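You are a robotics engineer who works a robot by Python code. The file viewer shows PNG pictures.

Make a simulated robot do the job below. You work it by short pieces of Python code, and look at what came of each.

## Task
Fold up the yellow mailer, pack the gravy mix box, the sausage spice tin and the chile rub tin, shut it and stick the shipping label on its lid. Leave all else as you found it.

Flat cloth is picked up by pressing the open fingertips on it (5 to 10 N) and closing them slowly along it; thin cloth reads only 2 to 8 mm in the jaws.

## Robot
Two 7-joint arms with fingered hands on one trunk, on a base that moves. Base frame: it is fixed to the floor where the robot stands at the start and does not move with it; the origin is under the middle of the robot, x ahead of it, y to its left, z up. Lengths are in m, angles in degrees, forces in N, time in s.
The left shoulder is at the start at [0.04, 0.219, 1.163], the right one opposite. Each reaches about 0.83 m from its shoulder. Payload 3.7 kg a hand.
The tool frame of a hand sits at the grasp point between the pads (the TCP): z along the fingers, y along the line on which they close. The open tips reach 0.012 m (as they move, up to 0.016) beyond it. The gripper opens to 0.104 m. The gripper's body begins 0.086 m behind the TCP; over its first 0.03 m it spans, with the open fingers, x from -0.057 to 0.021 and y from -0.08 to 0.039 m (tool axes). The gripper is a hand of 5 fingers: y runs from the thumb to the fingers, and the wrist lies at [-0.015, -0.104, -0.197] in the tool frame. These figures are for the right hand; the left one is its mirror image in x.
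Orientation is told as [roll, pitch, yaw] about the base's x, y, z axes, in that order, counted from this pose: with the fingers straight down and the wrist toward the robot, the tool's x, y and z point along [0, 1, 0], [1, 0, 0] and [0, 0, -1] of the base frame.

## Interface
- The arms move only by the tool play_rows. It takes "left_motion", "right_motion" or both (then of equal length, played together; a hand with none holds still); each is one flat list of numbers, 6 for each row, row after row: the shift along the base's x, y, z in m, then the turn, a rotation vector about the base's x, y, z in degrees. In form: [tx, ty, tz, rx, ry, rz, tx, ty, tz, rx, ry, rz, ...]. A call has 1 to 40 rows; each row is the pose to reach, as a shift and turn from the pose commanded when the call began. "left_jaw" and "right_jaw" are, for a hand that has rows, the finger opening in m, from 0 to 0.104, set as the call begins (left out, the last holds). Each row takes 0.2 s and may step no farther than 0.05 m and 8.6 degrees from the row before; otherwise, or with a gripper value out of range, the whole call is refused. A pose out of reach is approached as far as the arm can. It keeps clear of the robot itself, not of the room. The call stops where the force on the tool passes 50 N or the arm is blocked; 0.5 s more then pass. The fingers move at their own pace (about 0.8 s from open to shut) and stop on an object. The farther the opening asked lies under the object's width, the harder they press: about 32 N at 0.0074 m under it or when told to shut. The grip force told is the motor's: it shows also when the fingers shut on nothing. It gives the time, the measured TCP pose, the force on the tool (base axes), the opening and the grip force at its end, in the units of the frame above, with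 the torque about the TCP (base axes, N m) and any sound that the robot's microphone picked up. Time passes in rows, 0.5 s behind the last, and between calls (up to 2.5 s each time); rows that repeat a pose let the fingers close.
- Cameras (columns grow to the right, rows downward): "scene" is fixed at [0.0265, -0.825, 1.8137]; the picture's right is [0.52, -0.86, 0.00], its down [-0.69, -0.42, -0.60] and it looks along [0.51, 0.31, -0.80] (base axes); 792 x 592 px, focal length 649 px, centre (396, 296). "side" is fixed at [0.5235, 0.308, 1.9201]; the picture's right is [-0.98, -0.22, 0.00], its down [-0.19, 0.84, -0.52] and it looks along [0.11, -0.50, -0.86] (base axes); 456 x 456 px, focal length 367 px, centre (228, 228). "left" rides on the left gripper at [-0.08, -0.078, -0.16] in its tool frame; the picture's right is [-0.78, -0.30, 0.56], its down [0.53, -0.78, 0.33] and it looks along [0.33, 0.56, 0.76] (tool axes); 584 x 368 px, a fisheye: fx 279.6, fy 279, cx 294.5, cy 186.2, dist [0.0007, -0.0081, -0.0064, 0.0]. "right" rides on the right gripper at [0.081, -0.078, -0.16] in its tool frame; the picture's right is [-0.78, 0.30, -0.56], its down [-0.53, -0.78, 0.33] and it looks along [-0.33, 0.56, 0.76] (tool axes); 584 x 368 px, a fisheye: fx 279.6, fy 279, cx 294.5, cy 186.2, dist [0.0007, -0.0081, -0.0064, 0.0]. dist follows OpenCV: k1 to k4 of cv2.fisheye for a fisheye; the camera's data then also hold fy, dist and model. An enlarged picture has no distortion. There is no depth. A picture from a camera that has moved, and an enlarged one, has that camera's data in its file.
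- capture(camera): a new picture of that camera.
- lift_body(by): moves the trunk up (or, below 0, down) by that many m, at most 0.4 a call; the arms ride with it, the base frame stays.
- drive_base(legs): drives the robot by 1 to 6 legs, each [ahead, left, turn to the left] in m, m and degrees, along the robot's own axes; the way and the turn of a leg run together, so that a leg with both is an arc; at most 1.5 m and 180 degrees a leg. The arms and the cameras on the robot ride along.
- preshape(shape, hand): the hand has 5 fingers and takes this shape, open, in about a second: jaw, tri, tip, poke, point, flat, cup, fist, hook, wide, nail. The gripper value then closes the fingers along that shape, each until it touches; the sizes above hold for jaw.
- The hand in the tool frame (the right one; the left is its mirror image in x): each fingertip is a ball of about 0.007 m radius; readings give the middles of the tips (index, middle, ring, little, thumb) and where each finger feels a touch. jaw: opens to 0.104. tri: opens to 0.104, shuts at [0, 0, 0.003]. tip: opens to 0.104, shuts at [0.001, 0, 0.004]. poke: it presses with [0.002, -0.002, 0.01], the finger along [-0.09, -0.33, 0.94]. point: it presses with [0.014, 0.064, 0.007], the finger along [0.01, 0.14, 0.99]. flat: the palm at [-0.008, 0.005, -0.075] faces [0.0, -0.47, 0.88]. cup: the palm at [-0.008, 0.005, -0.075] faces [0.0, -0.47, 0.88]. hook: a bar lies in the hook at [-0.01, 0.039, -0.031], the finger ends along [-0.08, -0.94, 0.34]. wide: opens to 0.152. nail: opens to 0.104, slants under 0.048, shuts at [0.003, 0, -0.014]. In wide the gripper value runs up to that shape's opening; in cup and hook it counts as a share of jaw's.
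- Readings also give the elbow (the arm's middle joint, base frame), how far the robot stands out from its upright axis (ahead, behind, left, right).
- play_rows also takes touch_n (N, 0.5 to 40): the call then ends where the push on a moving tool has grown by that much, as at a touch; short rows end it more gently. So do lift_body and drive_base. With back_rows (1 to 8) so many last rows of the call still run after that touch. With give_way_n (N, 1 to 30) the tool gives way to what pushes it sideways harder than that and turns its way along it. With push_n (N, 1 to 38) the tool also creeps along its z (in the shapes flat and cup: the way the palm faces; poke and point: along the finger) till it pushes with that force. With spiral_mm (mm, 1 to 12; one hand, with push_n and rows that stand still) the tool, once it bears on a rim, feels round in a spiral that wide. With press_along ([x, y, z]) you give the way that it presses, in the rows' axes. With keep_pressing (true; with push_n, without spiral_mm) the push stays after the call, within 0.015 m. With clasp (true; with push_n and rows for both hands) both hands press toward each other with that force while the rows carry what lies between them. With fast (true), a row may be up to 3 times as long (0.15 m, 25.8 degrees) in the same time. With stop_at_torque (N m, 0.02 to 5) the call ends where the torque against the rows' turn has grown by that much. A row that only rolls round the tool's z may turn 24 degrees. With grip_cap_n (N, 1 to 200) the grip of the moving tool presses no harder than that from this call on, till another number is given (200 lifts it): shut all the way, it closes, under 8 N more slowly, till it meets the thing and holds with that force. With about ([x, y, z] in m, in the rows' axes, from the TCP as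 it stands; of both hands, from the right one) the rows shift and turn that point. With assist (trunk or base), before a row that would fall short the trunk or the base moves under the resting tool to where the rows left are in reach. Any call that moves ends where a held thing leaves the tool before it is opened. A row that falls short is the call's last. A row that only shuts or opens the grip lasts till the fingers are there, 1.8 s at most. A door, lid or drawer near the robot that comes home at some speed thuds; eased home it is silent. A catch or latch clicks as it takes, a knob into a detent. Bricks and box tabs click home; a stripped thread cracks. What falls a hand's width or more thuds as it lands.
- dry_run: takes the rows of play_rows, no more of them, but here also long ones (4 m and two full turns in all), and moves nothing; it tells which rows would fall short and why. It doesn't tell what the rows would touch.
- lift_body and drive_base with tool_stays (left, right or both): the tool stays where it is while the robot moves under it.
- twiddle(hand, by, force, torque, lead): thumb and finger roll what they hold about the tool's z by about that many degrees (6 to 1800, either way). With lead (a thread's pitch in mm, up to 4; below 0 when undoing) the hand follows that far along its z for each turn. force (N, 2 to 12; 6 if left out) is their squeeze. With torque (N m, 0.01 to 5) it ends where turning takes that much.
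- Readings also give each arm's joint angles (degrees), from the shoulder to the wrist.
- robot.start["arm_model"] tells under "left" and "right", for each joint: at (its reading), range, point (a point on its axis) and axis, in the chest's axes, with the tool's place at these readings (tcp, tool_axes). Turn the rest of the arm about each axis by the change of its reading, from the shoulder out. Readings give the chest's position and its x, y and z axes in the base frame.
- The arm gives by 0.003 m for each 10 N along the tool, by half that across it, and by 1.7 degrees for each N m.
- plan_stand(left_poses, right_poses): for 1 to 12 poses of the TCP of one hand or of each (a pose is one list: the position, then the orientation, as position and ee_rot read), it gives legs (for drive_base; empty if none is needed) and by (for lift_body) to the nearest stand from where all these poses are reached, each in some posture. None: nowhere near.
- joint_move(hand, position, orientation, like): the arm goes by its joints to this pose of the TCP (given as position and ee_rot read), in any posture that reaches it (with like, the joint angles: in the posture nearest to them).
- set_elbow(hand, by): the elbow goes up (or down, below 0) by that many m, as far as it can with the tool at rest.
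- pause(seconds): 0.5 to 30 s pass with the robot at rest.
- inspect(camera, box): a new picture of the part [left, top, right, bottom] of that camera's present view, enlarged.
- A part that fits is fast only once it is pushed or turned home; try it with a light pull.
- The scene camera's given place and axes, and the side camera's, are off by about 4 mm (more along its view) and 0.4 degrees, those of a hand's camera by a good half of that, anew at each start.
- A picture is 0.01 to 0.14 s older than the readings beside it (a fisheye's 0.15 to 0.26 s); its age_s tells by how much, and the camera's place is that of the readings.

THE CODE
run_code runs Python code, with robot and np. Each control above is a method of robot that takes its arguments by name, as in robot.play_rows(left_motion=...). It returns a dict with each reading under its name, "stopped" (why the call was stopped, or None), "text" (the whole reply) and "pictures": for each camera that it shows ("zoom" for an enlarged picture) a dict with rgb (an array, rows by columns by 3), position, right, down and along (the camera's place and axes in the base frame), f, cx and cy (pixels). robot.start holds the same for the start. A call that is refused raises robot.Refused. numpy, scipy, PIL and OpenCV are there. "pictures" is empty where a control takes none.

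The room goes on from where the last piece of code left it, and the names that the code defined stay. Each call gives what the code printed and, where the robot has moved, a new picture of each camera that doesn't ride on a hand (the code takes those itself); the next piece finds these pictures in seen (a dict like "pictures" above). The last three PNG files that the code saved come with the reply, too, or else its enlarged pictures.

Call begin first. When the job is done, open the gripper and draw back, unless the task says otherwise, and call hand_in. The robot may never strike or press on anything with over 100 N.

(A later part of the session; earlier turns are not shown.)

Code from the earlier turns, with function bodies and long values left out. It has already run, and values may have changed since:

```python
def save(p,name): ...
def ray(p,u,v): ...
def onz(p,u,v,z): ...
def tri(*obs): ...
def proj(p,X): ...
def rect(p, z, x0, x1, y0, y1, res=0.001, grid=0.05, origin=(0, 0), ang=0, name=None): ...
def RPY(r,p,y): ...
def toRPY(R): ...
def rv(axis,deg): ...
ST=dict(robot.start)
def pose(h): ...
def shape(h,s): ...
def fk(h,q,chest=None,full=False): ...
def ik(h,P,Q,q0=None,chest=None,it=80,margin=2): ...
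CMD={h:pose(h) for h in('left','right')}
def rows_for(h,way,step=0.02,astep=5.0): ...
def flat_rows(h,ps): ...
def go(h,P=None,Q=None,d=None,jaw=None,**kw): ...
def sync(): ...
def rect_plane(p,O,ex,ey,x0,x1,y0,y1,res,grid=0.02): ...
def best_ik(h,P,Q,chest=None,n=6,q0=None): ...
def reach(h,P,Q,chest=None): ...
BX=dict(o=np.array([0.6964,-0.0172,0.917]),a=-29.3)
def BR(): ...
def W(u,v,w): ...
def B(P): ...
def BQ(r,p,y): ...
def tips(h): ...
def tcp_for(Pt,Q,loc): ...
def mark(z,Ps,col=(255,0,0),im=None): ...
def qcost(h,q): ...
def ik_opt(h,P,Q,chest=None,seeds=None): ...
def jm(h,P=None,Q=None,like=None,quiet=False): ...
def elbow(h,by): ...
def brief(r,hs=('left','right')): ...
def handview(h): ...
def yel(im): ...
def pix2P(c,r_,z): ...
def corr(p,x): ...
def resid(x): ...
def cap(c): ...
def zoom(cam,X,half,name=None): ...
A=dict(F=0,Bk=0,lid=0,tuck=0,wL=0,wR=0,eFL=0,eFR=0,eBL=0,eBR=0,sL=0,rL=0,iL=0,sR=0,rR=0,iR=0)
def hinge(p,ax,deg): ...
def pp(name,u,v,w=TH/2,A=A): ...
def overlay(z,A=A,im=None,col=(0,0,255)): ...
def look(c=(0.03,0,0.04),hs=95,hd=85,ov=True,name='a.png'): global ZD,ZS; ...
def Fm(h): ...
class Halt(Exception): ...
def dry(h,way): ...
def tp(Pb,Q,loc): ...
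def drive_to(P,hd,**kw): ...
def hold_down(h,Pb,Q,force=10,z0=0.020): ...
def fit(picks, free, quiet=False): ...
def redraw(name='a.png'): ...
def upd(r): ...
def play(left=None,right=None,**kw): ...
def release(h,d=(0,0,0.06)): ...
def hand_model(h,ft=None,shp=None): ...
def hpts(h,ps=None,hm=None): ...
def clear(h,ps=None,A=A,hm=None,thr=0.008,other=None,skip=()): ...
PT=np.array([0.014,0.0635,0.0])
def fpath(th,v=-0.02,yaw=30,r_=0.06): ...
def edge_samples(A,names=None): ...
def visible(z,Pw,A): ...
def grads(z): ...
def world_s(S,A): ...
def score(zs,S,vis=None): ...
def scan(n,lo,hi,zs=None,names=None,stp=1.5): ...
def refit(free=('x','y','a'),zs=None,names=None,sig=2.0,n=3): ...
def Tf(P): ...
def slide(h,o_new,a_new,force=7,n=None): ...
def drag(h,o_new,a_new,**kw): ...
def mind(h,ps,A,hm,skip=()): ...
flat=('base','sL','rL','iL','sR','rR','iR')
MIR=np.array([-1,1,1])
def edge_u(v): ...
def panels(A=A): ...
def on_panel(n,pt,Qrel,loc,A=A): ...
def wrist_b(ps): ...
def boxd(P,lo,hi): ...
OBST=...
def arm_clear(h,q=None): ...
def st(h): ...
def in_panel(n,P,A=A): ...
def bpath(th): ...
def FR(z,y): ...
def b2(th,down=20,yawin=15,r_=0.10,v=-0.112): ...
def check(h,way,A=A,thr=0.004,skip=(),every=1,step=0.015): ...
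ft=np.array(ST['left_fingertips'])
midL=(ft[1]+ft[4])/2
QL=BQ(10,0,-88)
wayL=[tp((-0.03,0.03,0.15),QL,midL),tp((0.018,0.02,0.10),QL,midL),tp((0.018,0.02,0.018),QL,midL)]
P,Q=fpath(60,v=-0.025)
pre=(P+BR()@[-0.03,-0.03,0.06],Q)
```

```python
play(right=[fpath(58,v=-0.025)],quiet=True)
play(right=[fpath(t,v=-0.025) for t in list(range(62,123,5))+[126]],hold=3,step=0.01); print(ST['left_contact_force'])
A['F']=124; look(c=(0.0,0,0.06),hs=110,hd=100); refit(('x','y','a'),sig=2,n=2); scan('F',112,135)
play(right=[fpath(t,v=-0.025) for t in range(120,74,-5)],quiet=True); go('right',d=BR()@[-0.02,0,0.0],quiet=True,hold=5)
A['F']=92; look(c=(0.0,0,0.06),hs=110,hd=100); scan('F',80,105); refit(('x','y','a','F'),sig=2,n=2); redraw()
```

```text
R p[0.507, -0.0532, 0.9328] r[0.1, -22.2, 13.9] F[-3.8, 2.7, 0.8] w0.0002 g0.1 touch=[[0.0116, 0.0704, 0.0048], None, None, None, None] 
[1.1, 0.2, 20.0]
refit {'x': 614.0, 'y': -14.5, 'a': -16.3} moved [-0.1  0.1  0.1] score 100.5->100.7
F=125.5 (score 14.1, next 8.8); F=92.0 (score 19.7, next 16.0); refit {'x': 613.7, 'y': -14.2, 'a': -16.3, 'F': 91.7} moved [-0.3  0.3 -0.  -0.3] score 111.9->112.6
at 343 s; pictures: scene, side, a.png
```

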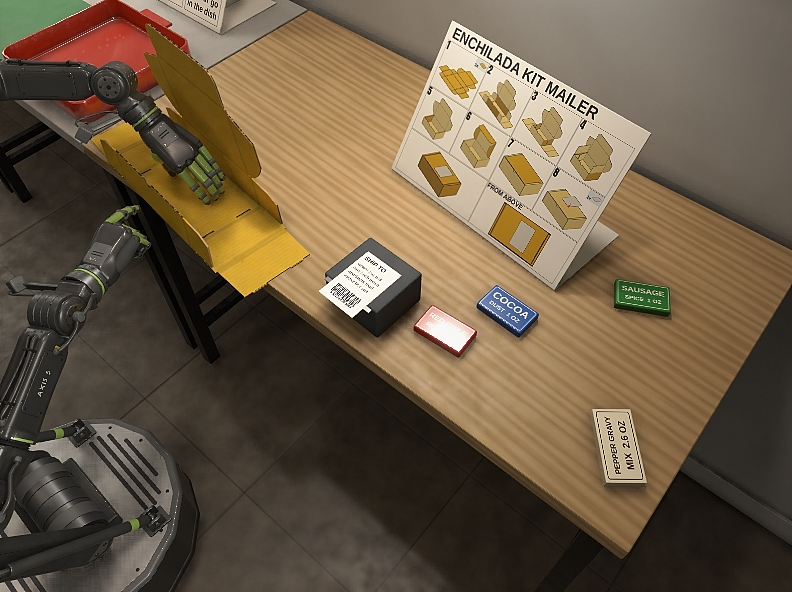

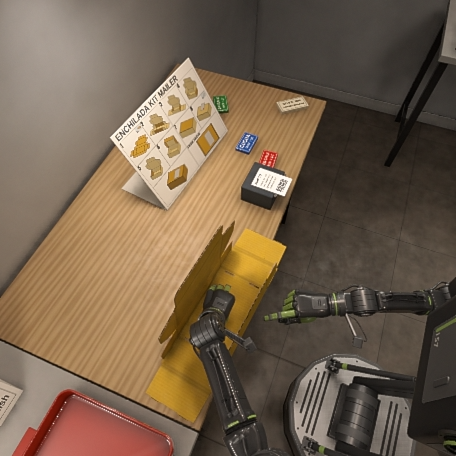

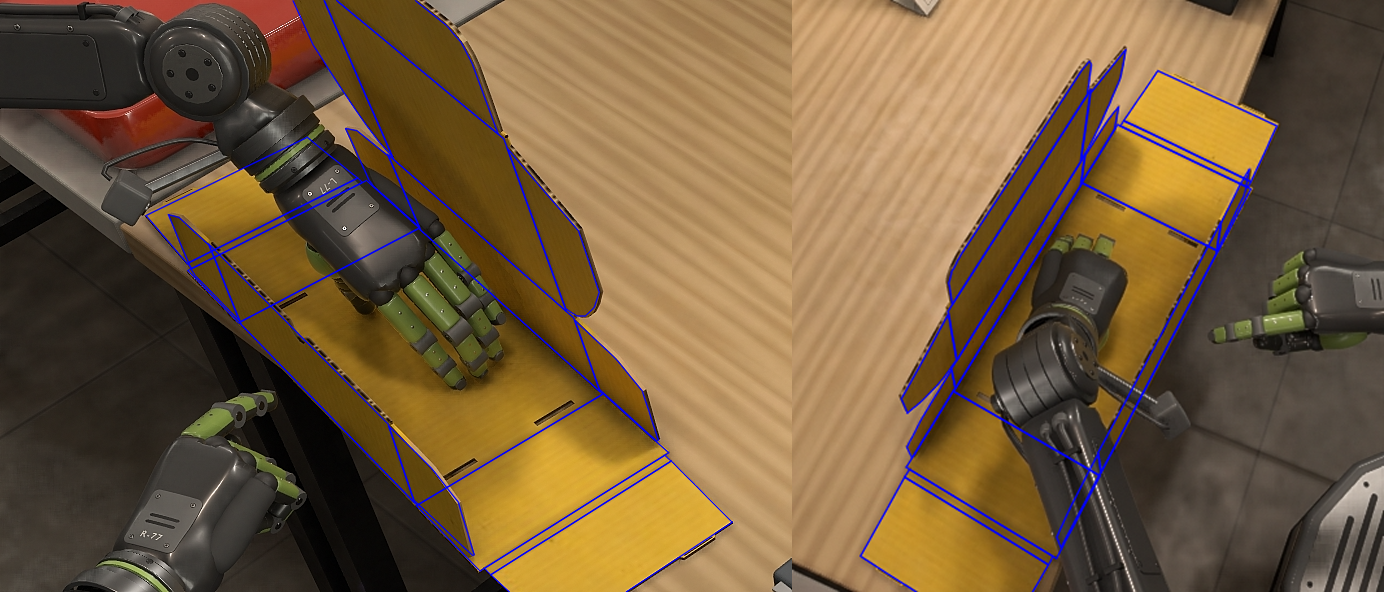

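```python
A['eFR']=0
def earpath(n,th,yaw,pit=-35,roll=0,r_=0.054,hgt=0.040):
    s=1 if n[2]=='L' else -1; k=-1 if n[1]=='F' else 1; A2=dict(A); A2[n]=th
    Q=BQ(roll,pit,yaw); loc=PT*(MIR if s>0 else 1)
    return (pp(n,k*(0.0775+hgt),s*(0.1185+r_),-0.0075,A=A2)-Q@loc,Q)
eF=lambda t: earpath('eFR',t,np.interp(t,[0,60,125],[40,70,90]))
eB=lambda t: earpath('eBR',t,np.interp(t,[0,45,125],[100,95,80]),pit=-38)
for nm,f_ in(('eFR',eF),('eBR',eB)):
    for th in (-10,0,30,60,90,125):
        A2=dict(A,eFR=90 if nm=='eBR' else 0);A2[nm]=max(0,th); ps=f_(th); q=reach('right',*ps); print(nm,th,clear('right',ps,A2),wrist_b(ps),None if q is None else (q.round(),arm_clear('right',q)))
```

```text
eFR -10  [-0.2676 -0.3532  0.1073] (array([-12.,   9.,  15., 120.,  64., -58., -50.]), {})
eFR 0 idx3-eFR 0, idx2-eFR 7 [-0.2583 -0.3555  0.107 ] (array([-10.,  10.,  15., 119.,  64., -58., -50.]), {})
eFR 30 idx3-eFR 1 [-0.1769 -0.3914  0.1062] (array([  4.,  16.,  13., 101.,  78., -70., -61.]), {})
eFR 60 idx3-eFR 1 [-0.0924 -0.3983  0.1055] (array([ 20.,  19.,   7.,  81.,  84., -81., -73.]), {'printer': 45})
eFR 90 idx3-eFR 2 [-0.0406 -0.3787  0.1052] (array([ 30.,  18.,   2.,  67.,  85., -87., -80.]), {'table': 59, 'printer': -4})
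eFR 125 idx3-eFR 2 [ 0.0021 -0.3451  0.1053] (array([ 39.,  15.,  -3.,  54.,  86., -93., -87.]), {'table': 55, 'printer': -4})
eBR -10  [ 0.1647 -0.4145  0.0951] None
eBR 0 idx3-eBR 2, idx2-eBR 4 [ 0.1555 -0.4169  0.0942] None
eBR 30 idx3-eBR 2 [ 0.1131 -0.418   0.0918] None
eBR 60 idx3-eBR 2 [ 0.0705 -0.4053  0.0898] None
eBR 90 idx3-eBR 2 [ 0.034  -0.3821  0.0887] (array([  53.,   16.,   -2.,   25.,   85.,  -93., -102.]), {'table': 39, 'printer': -41})
eBR 125 idx3-eBR 1, idx3-other:mid2 24 [ 0.0094 -0.3494  0.0891] (array([ 42.,  13.,  -1.,  46.,  85., -84., -90.]), {'table': 39, 'printer': -16})
at 343 s; pictures: none, as the robot has not moved
```

```python
eF=lambda t: earpath('eFR',t,np.interp(t,[0,60,125],[35,65,90]),pit=-15)
eB=lambda t: earpath('eBR',t,np.interp(t,[0,45,90,125],[85,75,60,52]),pit=-15,r_=0.056)
for nm,f_ in(('eFR',eF),('eBR',eB)):
    for th in (-12,0,20,40,60,90,125):
        A2=dict(A,eFR=90 if nm=='eBR' else 0);A2[nm]=max(0,th); ps=f_(th); q=reach('right',*ps); print(nm,th,clear('right',ps,A2),wrist_b(ps),None if q is None else (q.round(),arm_clear('right',q)))
```

```text
eFR -12  [-0.254  -0.3152  0.189 ] (array([ -3.,  22.,   3., 130.,  40., -74., -13.]), {})
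eFR 0 idx3-eFR 1, idx2-eFR 5 [-0.243  -0.3183  0.1887] (array([ -2.,  23.,   2., 128.,  41., -73., -13.]), {})
eFR 20 idx3-eFR 1, idx2-eFR 5 [-0.1963 -0.3433  0.1881] (array([  6.,  27.,   2., 118.,  54., -74., -25.]), {})
eFR 40 idx3-eFR 1, idx2-eFR 6 [-0.1468 -0.3566  0.1876] (array([ 14.,  28.,  -1., 106.,  64., -76., -36.]), {})
eFR 60 idx3-eFR 2, idx2-eFR 6 [-0.0977 -0.3584  0.1872] (array([ 23.,  28.,  -5.,  95.,  70., -80., -48.]), {})
eFR 90 idx3-eFR 2, idx2-eFR 7 [-0.0437 -0.3412  0.1868] (array([ 33.,  24., -11.,  81.,  74., -85., -59.]), {})
eFR 125 idx3-eFR 2, idx2-eFR 6 [ 0.0021 -0.3077  0.187 ] (array([ 43.,  20., -16.,  67.,  77., -91., -71.]), {})
eBR -12  [ 0.1047 -0.3859  0.1901] None
eBR 0 idx2-eBR 2, idx3-eBR 2 [ 0.0933 -0.389   0.1891] None
eBR 20 idx3-eBR 2, idx2-eBR 3 [ 0.057  -0.3889  0.1873] (array([ 59.,  21., -14.,  34.,  75., -88., -85.]), {'printer': 56})
eBR 40 idx3-eBR 2, idx2-eBR 5 [ 0.0221 -0.3807  0.1857] (array([ 48.,  23., -12.,  55.,  75., -86., -73.]), {'printer': 50})
eBR 60 idx3-eBR 2, idx2-eBR 6 [-0.0154 -0.3642  0.1844] (array([ 39.,  25., -11.,  70.,  73., -81., -61.]), {'printer': 57})
eBR 90 idx3-eBR 2, idx2-eBR 6 [-0.0631 -0.3263  0.1834] (array([ 30.,  24., -11.,  87.,  65., -74., -44.]), {})
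eBR 125 th3-eFR -5, idx3-eBR 2, idx2-eBR 6, idx3-other:mid2 23 [-0.085  -0.2793  0.1838] (array([ 27.,  21., -14.,  93.,  54., -69., -30.]), {})
at 343 s; pictures: none, as the robot has not moved
```

```python
w1=[(W(-0.20,-0.22,0.10),BQ(0,-20,45))]; check('right',w1); play(right=w1,quiet=True)
release('left',(0,0,0.014))
drive_to(W(-0.49,-0.01,0),-13,tool_stays='left'); st('left'); st('right')
play(left=[tp((0.018,0.025,0.018),BQ(10,0,-88),midL)],quiet=True,step=0.005); go('left',push_n=20,keep_pressing=True,press_along=[0,0,-1],hold=8)
eB=lambda t: earpath('eBR',t,np.interp(t,[0,45,90,125],[85,75,66,64]),pit=np.interp(t,[60,125],[-15,-10]),r_=0.056)
p0=eB(-14); pre=(p0[0]+BR()@[0,-0.045,0],p0[1]); up=(pre[0]+BR()@[-0.04,0,0.08],pre[1])
check('right',[up,pre,p0]); dry('right',[up,pre,p0]+[eB(t) for t in range(0,126,10)])
```

```text
row 8 / 13  IK!
  row 9 / 13  IK!
  row 10 / 13  IK!
  row 11 / 13  IK!
  row 12 / 13  IK!
  obst {} q end [-18.  71.   4. 142.  60. -39.  10.]
base [0.1402, 0.1104, -13.1] boxframe [-0.4894 -0.0135] None [0.1408, 0.1108, 1.2309]
left B [0.0014 0.0063 0.0155] q [69.7, 27.3, -83.3, 90.2, 81.7, -49.7, -31.9] elb z 1.133 {}
right B [-0.1294 -0.1844  0.1002] q [-17.6, 71.3, 3.2, 143.9, 55.5, -39.4, 13.6] elb z 1.1293 {}
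L p[0.6334, 0.0048, 0.9108] r[10.6, -1.4, -104.2] F[-1.4, 5.0, 20.1] w0.0974 g0.0 touch=[[-0.0068, 0.0575, 0.0097], [0.0067, 0.061, 0.0121], None, None, [-0.0008, -0.0637, 0.0069]] 
  obst {'hand-printer': 36} q end [ 59.  31. -36.  40.  98. -87. -87.]
every row is in reach
right fingertips at the last pose, as now bent (base frame): [[0.605, -0.116, 0.937], [0.57, -0.19, 0.981], [0.579, -0.203, 0.985], [0.588, -0.211, 0.99], [0.577, -0.14, 0.957]]
at 356 s; pictures: scene, side
```

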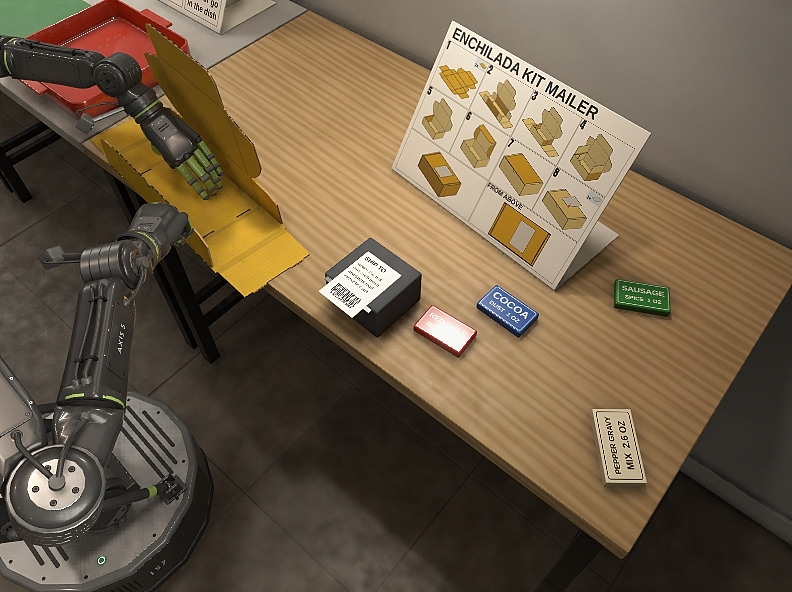

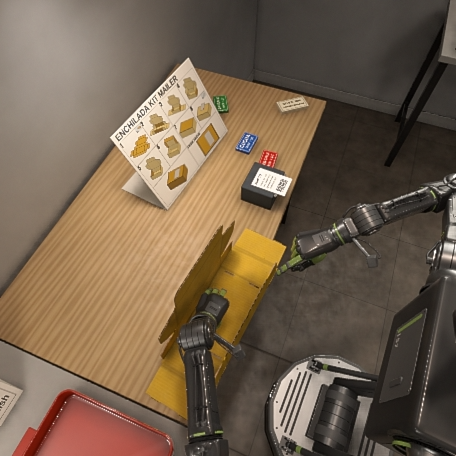

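```python
play(right=[up],quiet=True); st('right'); play(right=[pre,p0],quiet=True,step=0.012); st('right')
for a,b in((-5,45),(50,90),(95,125)):
    play(right=[eB(t) for t in range(a,b+1,5)],hold=2); st('right')
A['eBR']=122; look(c=(0.0,-0.1,0.04),hs=70,hd=60); scan('eBR',100,135); refit(('x','y','a','Bk'),n=1); redraw('b.png')
play(right=[eB(t) for t in range(120,69,-10)],hold=4,quiet=True)
A['eBR']=90; look(c=(0.0,-0.1,0.04),hs=70,hd=60); scan('eBR',70,110); refit(('Bk','eBR'),n=1); redraw()
```

```text
right B [ 0.0649 -0.2769  0.1076] q [55.5, 43.4, -30.7, 61.2, 102.7, -92.9, -74.2] elb z 1.1094 {}
right B [ 0.104  -0.2338  0.0266] q [56.9, 31.5, -33.3, 43.6, 96.0, -87.3, -85.4] elb z 1.0928 {'printer': 56}
R p[0.5889, -0.249, 0.9244] r[0.1, -15.6, 56.9] F[7.5, -10.8, 2.4] w0.0961 g0.1 touch=[[0.0156, 0.0645, 0.0052], None, None, None, None] 
right B [ 0.0422 -0.2323  0.0244] q [37.0, 45.6, -28.7, 79.0, 98.7, -71.2, -63.4] elb z 1.0602 {'printer': 53}
R p[0.5648, -0.1981, 0.9226] r[-0.2, -12.7, 49.9] F[-0.3, -1.4, 0.1] w0.0961 g0.0 touch=[[0.0167, 0.0671, 0.0058], None, None, None, None] 
right B [ 0.0047 -0.1902  0.0226] q [30.1, 49.1, -30.5, 97.6, 87.7, -60.9, -42.9] elb z 1.0533 {}
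R p[0.5761, -0.1667, 0.9259] r[0.1, -10.3, 47.7] F[-1.4, -1.3, 0.1] w0.0000 g0.1 touch=[[0.0108, 0.0702, 0.0052], None, None, None, None] 
right B [ 0.0068 -0.1569  0.0259] q [33.7, 45.5, -34.4, 100.0, 79.4, -61.6, -32.5] elb z 1.0498 {}
eBR=128.5 (score 1.8, next 1.0); refit {'x': 603.8, 'y': -3.6, 'a': -15.4, 'Bk': 101.1} moved [-9.9 10.6  2.9  6.1] score 16.5->33.2
eBR=91.0 (score 2.3, next 2.2); refit {'Bk': 100.9, 'eBR': 91.0} moved [-0.2  0. ] score 29.5->29.8
at 377 s; pictures: scene, side, b.png, a.png
```

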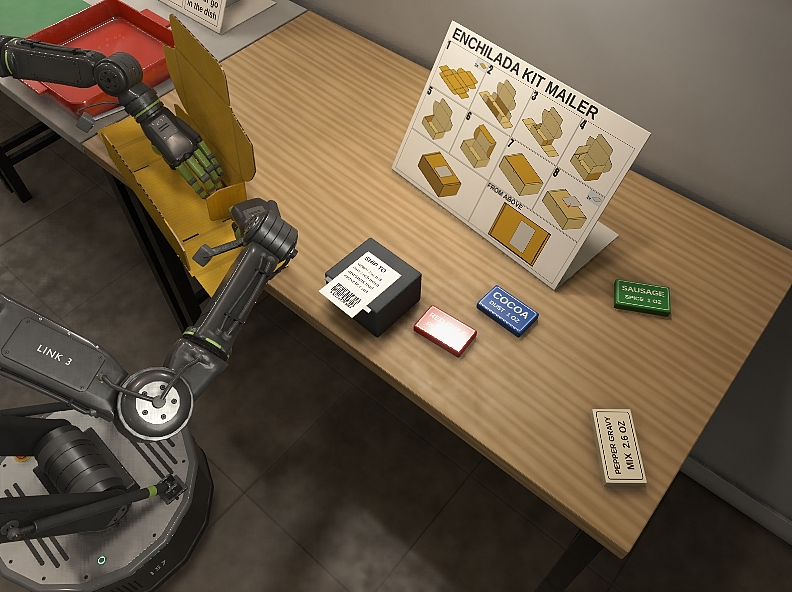

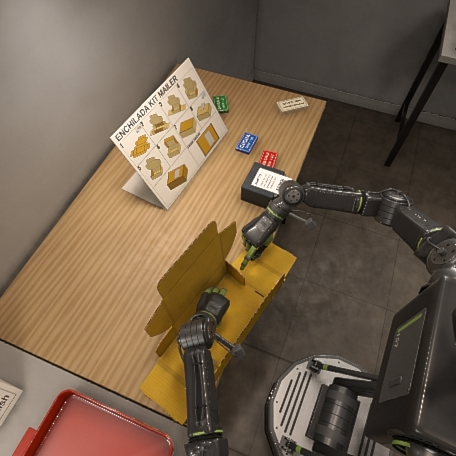

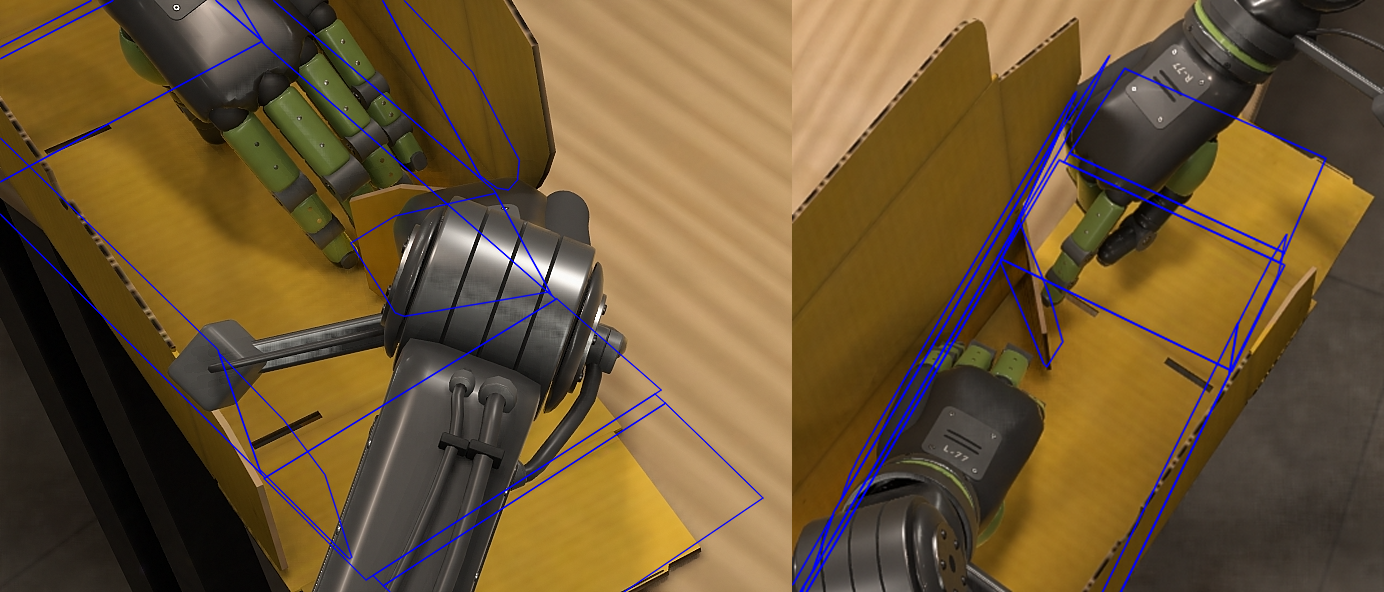

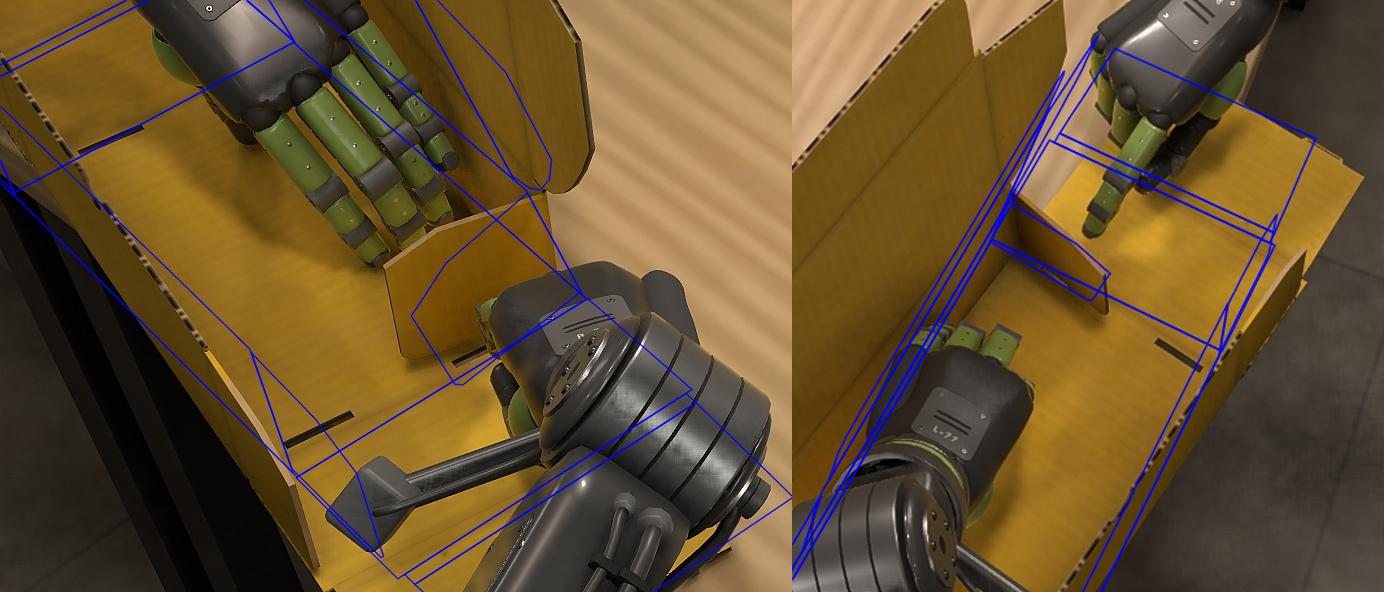

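```python
fit([('base',(-.041,-.1135),(319,429)),('base',(-.041,.1135),(110,140)),('base',(-.041,-.1135),(1178,355)),('iR',(-.0712,-.279),(1364,177))],['x','y','a'])
A.update(Bk=88,F=92,eBR=95)
look(c=(0.0,0,0.1),hs=125,hd=110); scan('Bk',75,100); scan('F',75,105); scan('eBR',70,115); refit(('x','y','a','Bk','lid','F','eBR'),sig=2,n=3); redraw(); print([round(edge_u(v),4) for v in(-0.24,0,0.24)]); brief(ST)
```

```text
{'x': np.float64(603.6), 'y': np.float64(-2.9), 'a': np.float64(-23.1)} res mm [-0.5  0.4  0.5  0.8 -0.1  0.  -0.8  0.4]
Bk=85.5 (score 51.3, next 22.5); F=82.5 (score 24.6, next 22.1); eBR=100.0 (score 5.3, next 4.4); refit {'x': 603.9, 'y': -1.2, 'a': -23.1, 'Bk': 84.7, 'lid': 1.2, 'F': 82.3, 'eBR': 97.4} moved [ 0.3  1.7  0.  -0.8  1.1 -0.2 -2.6] score 101.4->103.3
[np.float64(0.0112), np.float64(-0.0464), np.float64(-0.104)]
L p[0.6321, 0.0021, 0.9128] r[10.1, -1.4, -104.3] F[-2.0, 3.1, 19.6] w0.0907 g0.1 touch=[[-0.0095, 0.0564, 0.0102], None, None, None, [-0.0048, -0.0646, 0.0077]] R p[0.5609, -0.2088, 0.9155] r[-0.1, -14.4, 54.6] F[0.2, -0.8, -0.6] w0.0000 g0.0
at 379 s; pictures: a.png
```

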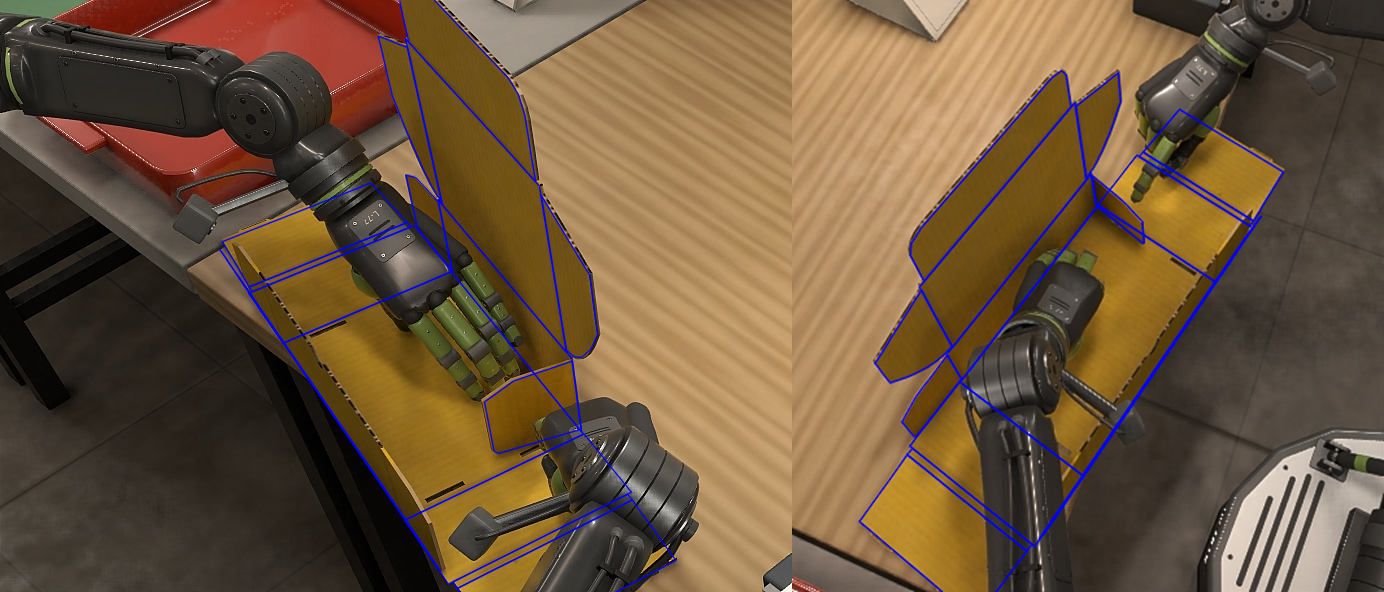

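```python
A['F']=91.5; print(clear('left',skip=flat))
go('right',d=BR()@[-0.02,-0.05,0.03],quiet=True); go('right',d=BR()@[-0.04,-0.02,0.07],quiet=True)
release('left',(0,0,0.016)); 
go('left',jaw=0.104,hold=2,quiet=True)
play(left=[tp((0.012,0.02,0.018),BQ(8,0,-88),midL)],quiet=True,step=0.005)
look(c=(0.0,0,0.1),hs=125,hd=110); refit(('x','y','a'),sig=2,n=2); scan('Bk',75,100); scan('F',86,98); refit(('x','y','a','Bk','lid','F','eBR'),sig=1.5,n=2); redraw(); print(clear('left',skip=flat))
```

```text
lit3-Bk 0, lit2-Bk 4, th3-table 2
refit {'x': 604.0, 'y': -1.6, 'a': -23.0} moved [ 0.1 -0.3  0.3] score 97.7->98.0
Bk=84.0 (score 47.7, next 23.4); F=95.0 (score 20.5, next 17.1); refit {'x': 603.8, 'y': -1.2, 'a': -23.1, 'Bk': 84.7, 'lid': 1.3, 'F': 95.3, 'eBR': 97.6} moved [-0.2  0.3 -0.2  0.7  0.1  0.3  0.2] score 95.2->100.2
at 387 s; pictures: scene, side, a.png
```

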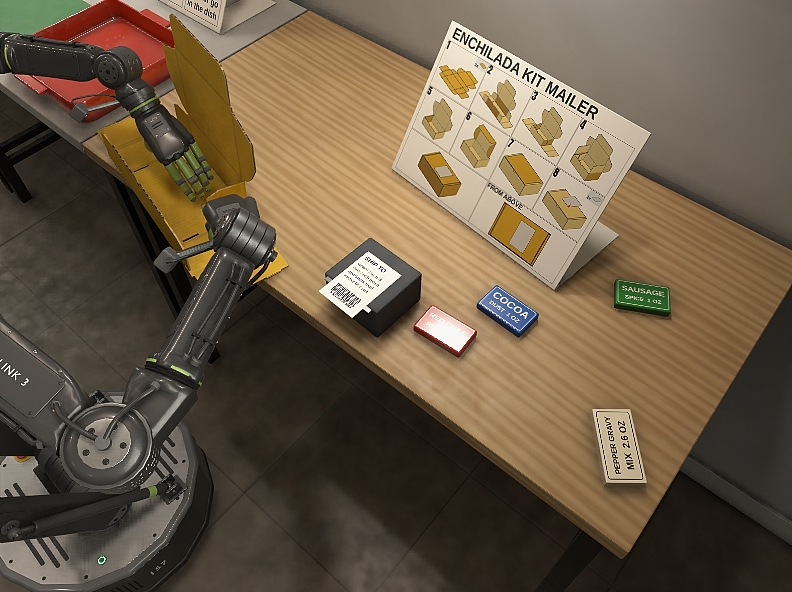

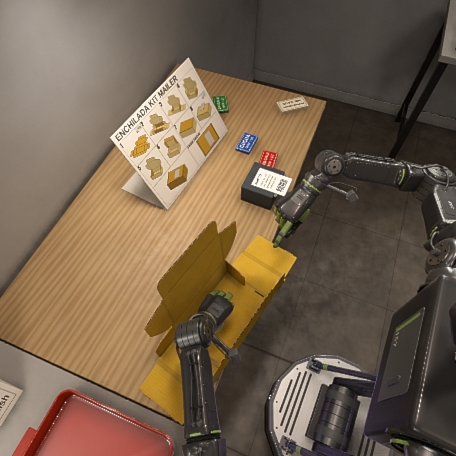

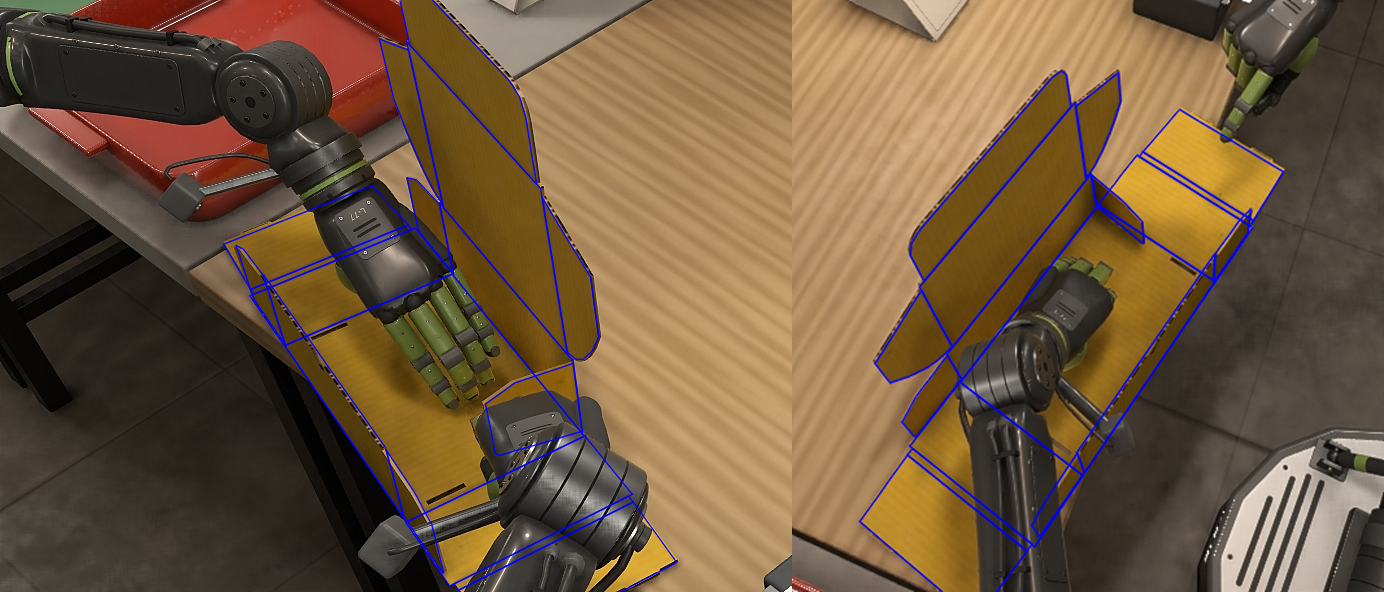

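```python
A['F']=93
go('left',push_n=20,keep_pressing=True,press_along=[0,0,-1],hold=8,quiet=True)
eF=lambda t: earpath('eFR',t,np.interp(t,[0,60,125],[40,68,90]),pit=-12,r_=0.061,hgt=np.interp(t,[0,40,125],[0.017,0.024,0.03]))
for th in (-10,0,30,60,90,122):
    A2=dict(A,eFR=max(0,th)); ps=eF(th); q=reach('right',*ps); print(th,clear('right',ps,A2),None if q is None else (q.round(),arm_clear('right',q)))
p0=eF(-14); up=(p0[0]+BR()@[0,-0.03,0.08],p0[1]); check('right',[up,p0]); dry('right',[up,p0]+[eF(t) for t in range(0,126,10)])
```

```text
-10  None
0 idx3-eFR 1, idx2-eFR 4 None
30 idx3-eFR 1, idx2-eFR 5 (array([-10.,  25.,  13., 130.,  58., -79., -32.]), {})
60 idx3-eFR 1, idx2-eFR 5 (array([  3.,  29.,   6., 116.,  68., -83., -42.]), {})
90 idx3-eFR 1, idx2-eFR 5 (array([ 14.,  29.,  -2., 106.,  72., -86., -49.]), {})
122 idx3-eFR 1, idx2-eFR 4 (array([ 22.,  26.,  -9.,  99.,  74., -90., -55.]), {})
  row 6 / 15  IK!
  row 7 / 15  IK!
  row 8 / 15  IK!
  row 9 / 15  IK!
  row 10 / 15  IK!
  row 11 / 15  IK!
  row 12 / 15  IK!
  row 13 / 15  IK!
  row 14 / 15  IK!
  obst {} q end [-62. 141.  -6. 142. 137.  57. -37.]
right hand would fall short: row 1, 2 (row 1: joint 4 at its end (1 is at the shoulder); short by 0.028 m and 9.0 degrees; another posture of the arm reaches the last pose; with assist the robot looks for a place from which the rows are in reach)
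right fingertips at the last pose, as now bent (base frame): [[0.548, -0.083, 0.928], [0.536, -0.166, 0.97], [0.548, -0.176, 0.974], [0.559, -0.181, 0.979], [0.529, -0.116, 0.948]]
at 389 s; pictures: scene, side
```

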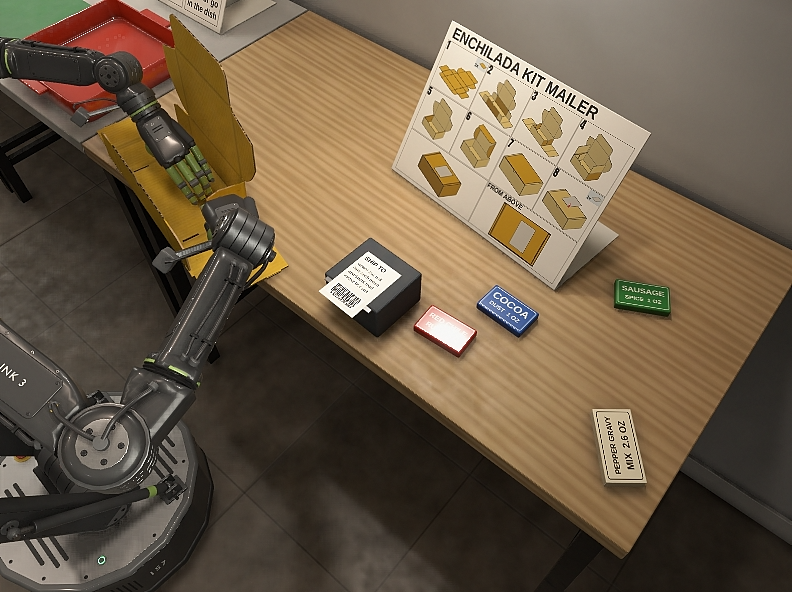

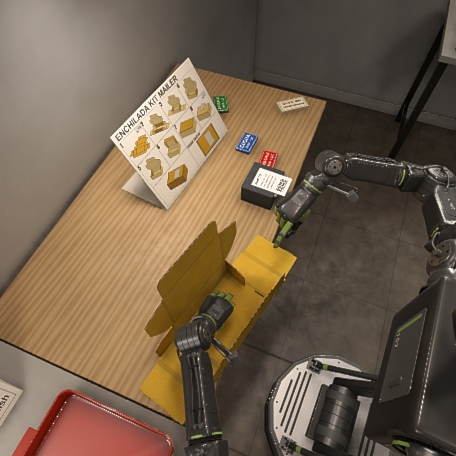

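```python
eF=lambda t: earpath('eFR',t,np.interp(t,[0,60,125],[68,78,92]),pit=-12,r_=0.061,hgt=np.interp(t,[0,40,125],[0.017,0.024,0.03]))
p0=eF(-14); up=(p0[0]+BR()@[0,-0.04,0.06],p0[1]); check('right',[up,p0]); print(clear('right',eF(0)))
play(right=[up,p0],quiet=True); st('right')
for a,b in((-5,30),(35,80),(85,120)):
    play(right=[eF(t) for t in range(a,b+1,5)],hold=2,touch_n=5); st('right')
A['eFR']=118; look(c=(0.0,-0.1,0.04),hs=70,hd=60); scan('eFR',100,135); redraw('b.png')
play(right=[eF(t) for t in range(115,64,-10)],hold=4,quiet=True)
A['eFR']=90; look(c=(0.0,-0.1,0.04),hs=70,hd=60); scan('eFR',70,110); refit(('F','eFR'),n=1); redraw()
```

```text
obst {} q end [-15.  74. -11. 128.  85. -35. -32.]
idx3-eFR 1, idx2-eFR 2
right B [-0.1112 -0.2388  0.005 ] q [-53.3, 105.7, 10.9, 128.4, 119.1, -2.5, -53.1] elb z 1.267 {}
R p[0.4554, -0.1983, 0.9103] r[-0.1, -12.3, 50.2] F[-0.2, 0.0, -0.6] w0.0961 g0.1 touch=[[0.0108, 0.0693, 0.0052], None, None, None, None] 
right B [-0.0593 -0.2394  0.0103] q [-67.6, 108.7, 30.8, 116.6, 146.4, -14.2, -79.4] elb z 1.2594 {}
OFF right 0.039 6.0
R p[0.479, -0.1994, 0.9121] r[0.2, -11.9, 53.2] F[-0.8, -0.1, 0.3] w0.0000 g0.2 touch=[[0.0109, 0.0698, 0.0047], None, None, None, None]  | right hand out of reach, approached as far as the arm can: row 5 (row 5: joint 1, 5 at its end (1 is at the shoulder); short by 0.006 m and 1.0 degrees)
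Traceback (most recent call last):
  File "code74", line 6, in <module>
    play(right=[eF(t) for t in range(a,b+1,5)],hold=2,touch_n=5); st('right')
    ~~~~^^^^^^^^^^^^^^^^^^^^^^^^^^^^^^^^^^^^^^^^^^^^^^^^^^^^^^^^
  File "code34", line 4, in play
    r=_play(left=left,right=right,**kw)
  File "code25", line 21, in play
    if (bad or r['stopped']) and not ok: raise Halt()
                                         ^^^^^^^^^^^^
Halt
at 396 s; pictures: scene, side
```

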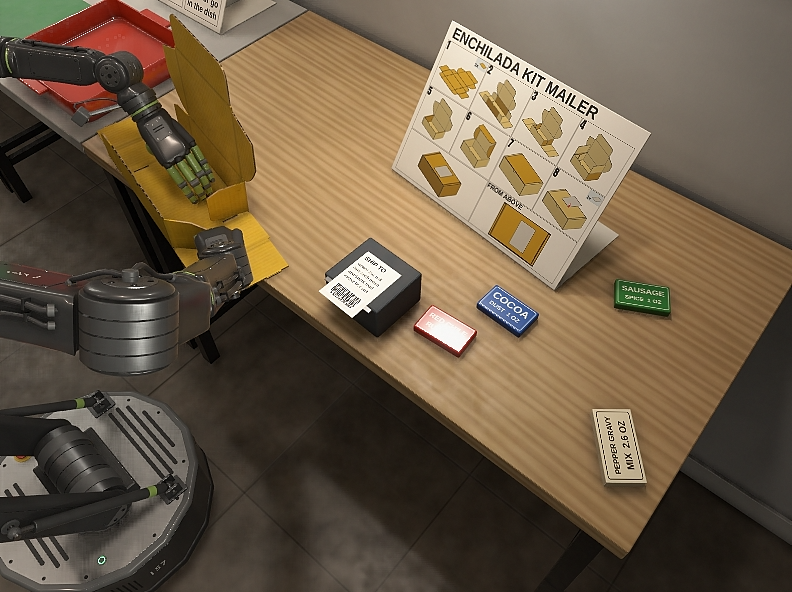

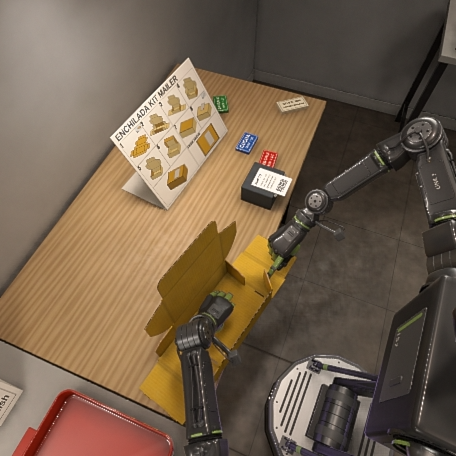

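```python
st('right'); r=elbow('right',-0.2); brief(r,['right']); st('right')
```

```text
right B [-0.0372 -0.2312  0.0121] q [-67.6, 115.6, 30.6, 111.1, 162.7, -17.5, -92.9] elb z 1.2723 {}
right elbow [0.2035, -0.4161, 1.2739] [-67.6, 115.5, 30.6, 111.1, 162.7, -17.5, -92.8]
R p[0.4791, -0.1998, 0.912] r[0.2, -12.0, 53.0] F[-0.3, 0.3, 0.6] w0.0961 g0.1 touch=[[0.0109, 0.0692, 0.005], None, None, None, None]  | right hand out of reach, approached as far as the arm can: row 1
right B [-0.037  -0.2315  0.012 ] q [-67.6, 115.5, 30.6, 111.1, 162.7, -17.5, -92.8] elb z 1.2739 {}
at 399 s; pictures: scene, side
```

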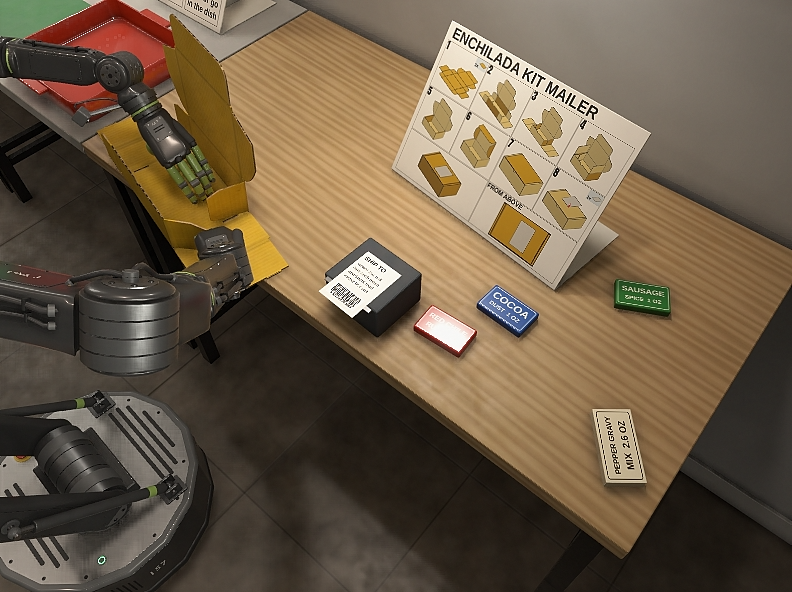

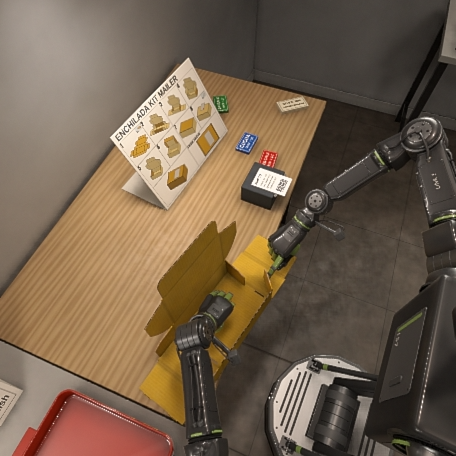

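```python
A['eFR']=20; sync_r=pose('right'); CMD['right']=sync_r
play(right=[eF(25),eF(0),eF(-14)],quiet=True); go('right',d=BR()@[-0.02,-0.09,0.10],quiet=True); st('right')
def jsim(h,q1,A=A):
    q0=np.array(ST[h+'_joint angles']); hm=hand_model(h); worst={}; hits=[]
    for s in np.linspace(0,1,15):
        q=q0+(np.array(q1)-q0)*s; ps=fk(h,q); c=clear(h,ps,A,hm,thr=0.04); ac=arm_clear(h,q)
        Pt=np.array([Tf(x) for x in hpts(h,ps,hm)[0][::3]])
        for k in OBST: ac['hand-'+k]=round(float((boxd(Pt,*OBST[k])-hm[1][::3]).min()*1000))
        for k,v in ac.items(): worst[k]=min(worst.get(k,999),v)
        c=', '.join(x for x in c.split(', ') if x and 'table' not in x)
        if c: hits.append((round(s,2),c))
    print(' jsim',{k:v for k,v in worst.items() if v<80},hits[:4]); return not hits and min(worst.values())>30
P,Q=CMD['right']; b=ik_opt('right',P,Q); print(b)
if jsim('right',b[1]): jm('right',like=b[1]); st('right')
```

```text
right B [-0.1321 -0.3254  0.1074] q [31.6, 113.1, -57.9, 131.4, 149.3, -28.8, -80.0] elb z 1.3284 {}
(np.float64(3.6040423871750566), array([-21.5429,  46.8602,  39.1815, 130.5207,  97.2346, -85.2795, -39.935 ]))
 jsim {} []
R p[0.3545, -0.251, 1.0064] r[-0.3, -11.9, 45.4] F[0.0, 0.0, 0.0] w0.0961 g0.0 
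  q [-22.3, 47.2, 39.8, 131.3, 97.6, -84.9, -39.7] wanted [-22.  47.  39. 131.  97. -85. -40.]
right B [-0.1315 -0.3274  0.1064] q [-22.3, 47.2, 39.8, 131.3, 97.6, -84.9, -39.7] elb z 1.0328 {}
at 408 s; pictures: scene, side
```

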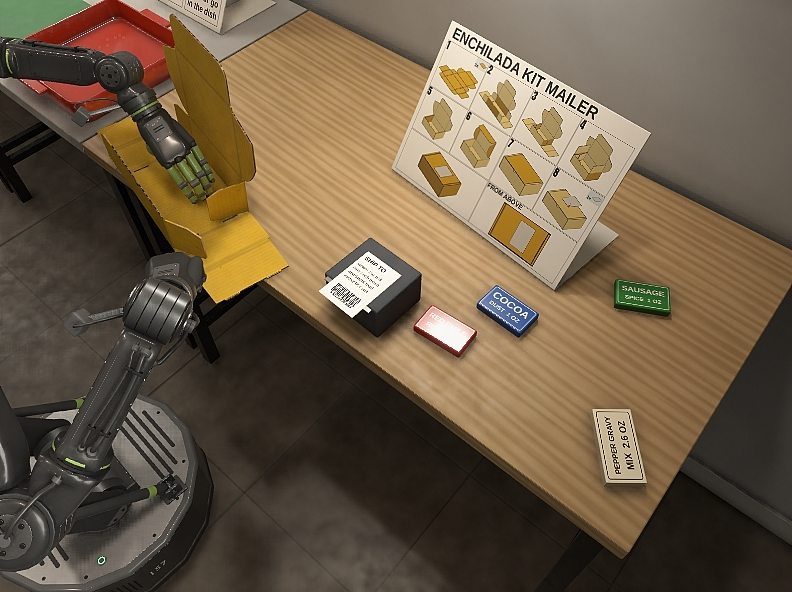

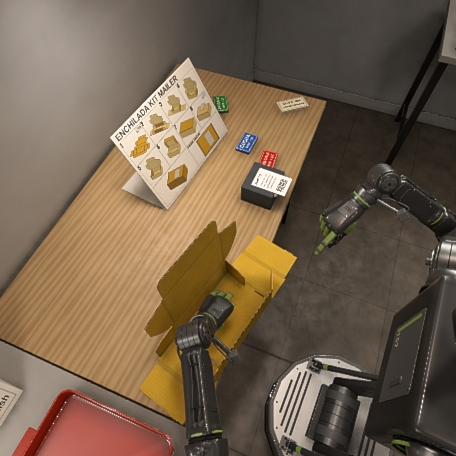

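```python
p0=eF(0); play(right=[(p0[0]+BR()@[0,-0.03,0.02],p0[1]),p0],quiet=True); st('right')
for a,b in((5,45),(50,85),(90,120)):
    play(right=[eF(t) for t in range(a,b+1,5)],hold=2,touch_n=5); st('right')
A['eFR']=118; look(c=(0.0,-0.1,0.04),hs=70,hd=60); scan('eFR',100,135); redraw('b.png')
play(right=[eF(t) for t in range(115,64,-10)],hold=4,quiet=True)
A['eFR']=90; look(c=(0.0,-0.1,0.04),hs=70,hd=60); scan('eFR',70,110); refit(('F','eFR'),n=1); redraw()
```

```text
right B [-0.0964 -0.2403  0.0053] q [-12.4, 40.8, 8.2, 126.1, 75.2, -71.1, -39.5] elb z 0.9934 {}
R p[0.4759, -0.1992, 0.911] r[0.4, -12.1, 52.1] F[0.2, 0.7, -0.2] w0.0000 g0.0 touch=[[0.01, 0.069, 0.0058], None, None, None, None] 
right B [-0.0401 -0.2322  0.011 ] q [4.9, 41.7, -1.5, 112.2, 81.1, -76.1, -46.4] elb z 0.9956 {}
R p[0.5193, -0.1798, 0.912] r[0.3, -12.3, 59.9] F[-0.1, -0.6, 0.7] w0.0000 g0.0 touch=[[0.0118, 0.0694, 0.0049], None, None, None, None] 
right B [-0.0078 -0.1974  0.012 ] q [18.2, 37.4, -10.9, 102.4, 81.6, -80.6, -51.5] elb z 0.9962 {}
R p[0.5397, -0.1457, 0.9144] r[0.2, -12.3, 67.6] F[-0.4, -0.1, -0.7] w0.0000 g0.0 touch=[[0.0191, 0.0707, 0.0055], None, None, None, None] 
right B [-0.0024 -0.158   0.0144] q [25.5, 33.0, -17.2, 97.6, 81.6, -84.0, -54.8] elb z 0.9962 {}
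eFR=128.5 (score 3.6, next 3.1); eFR=88.0 (score 4.6, next 3.6); refit {'F': 87.1, 'eFR': 87.7} moved [-5.9 -0.3] score 60.0->66.4
at 426 s; pictures: scene, side, b.png, a.png
```

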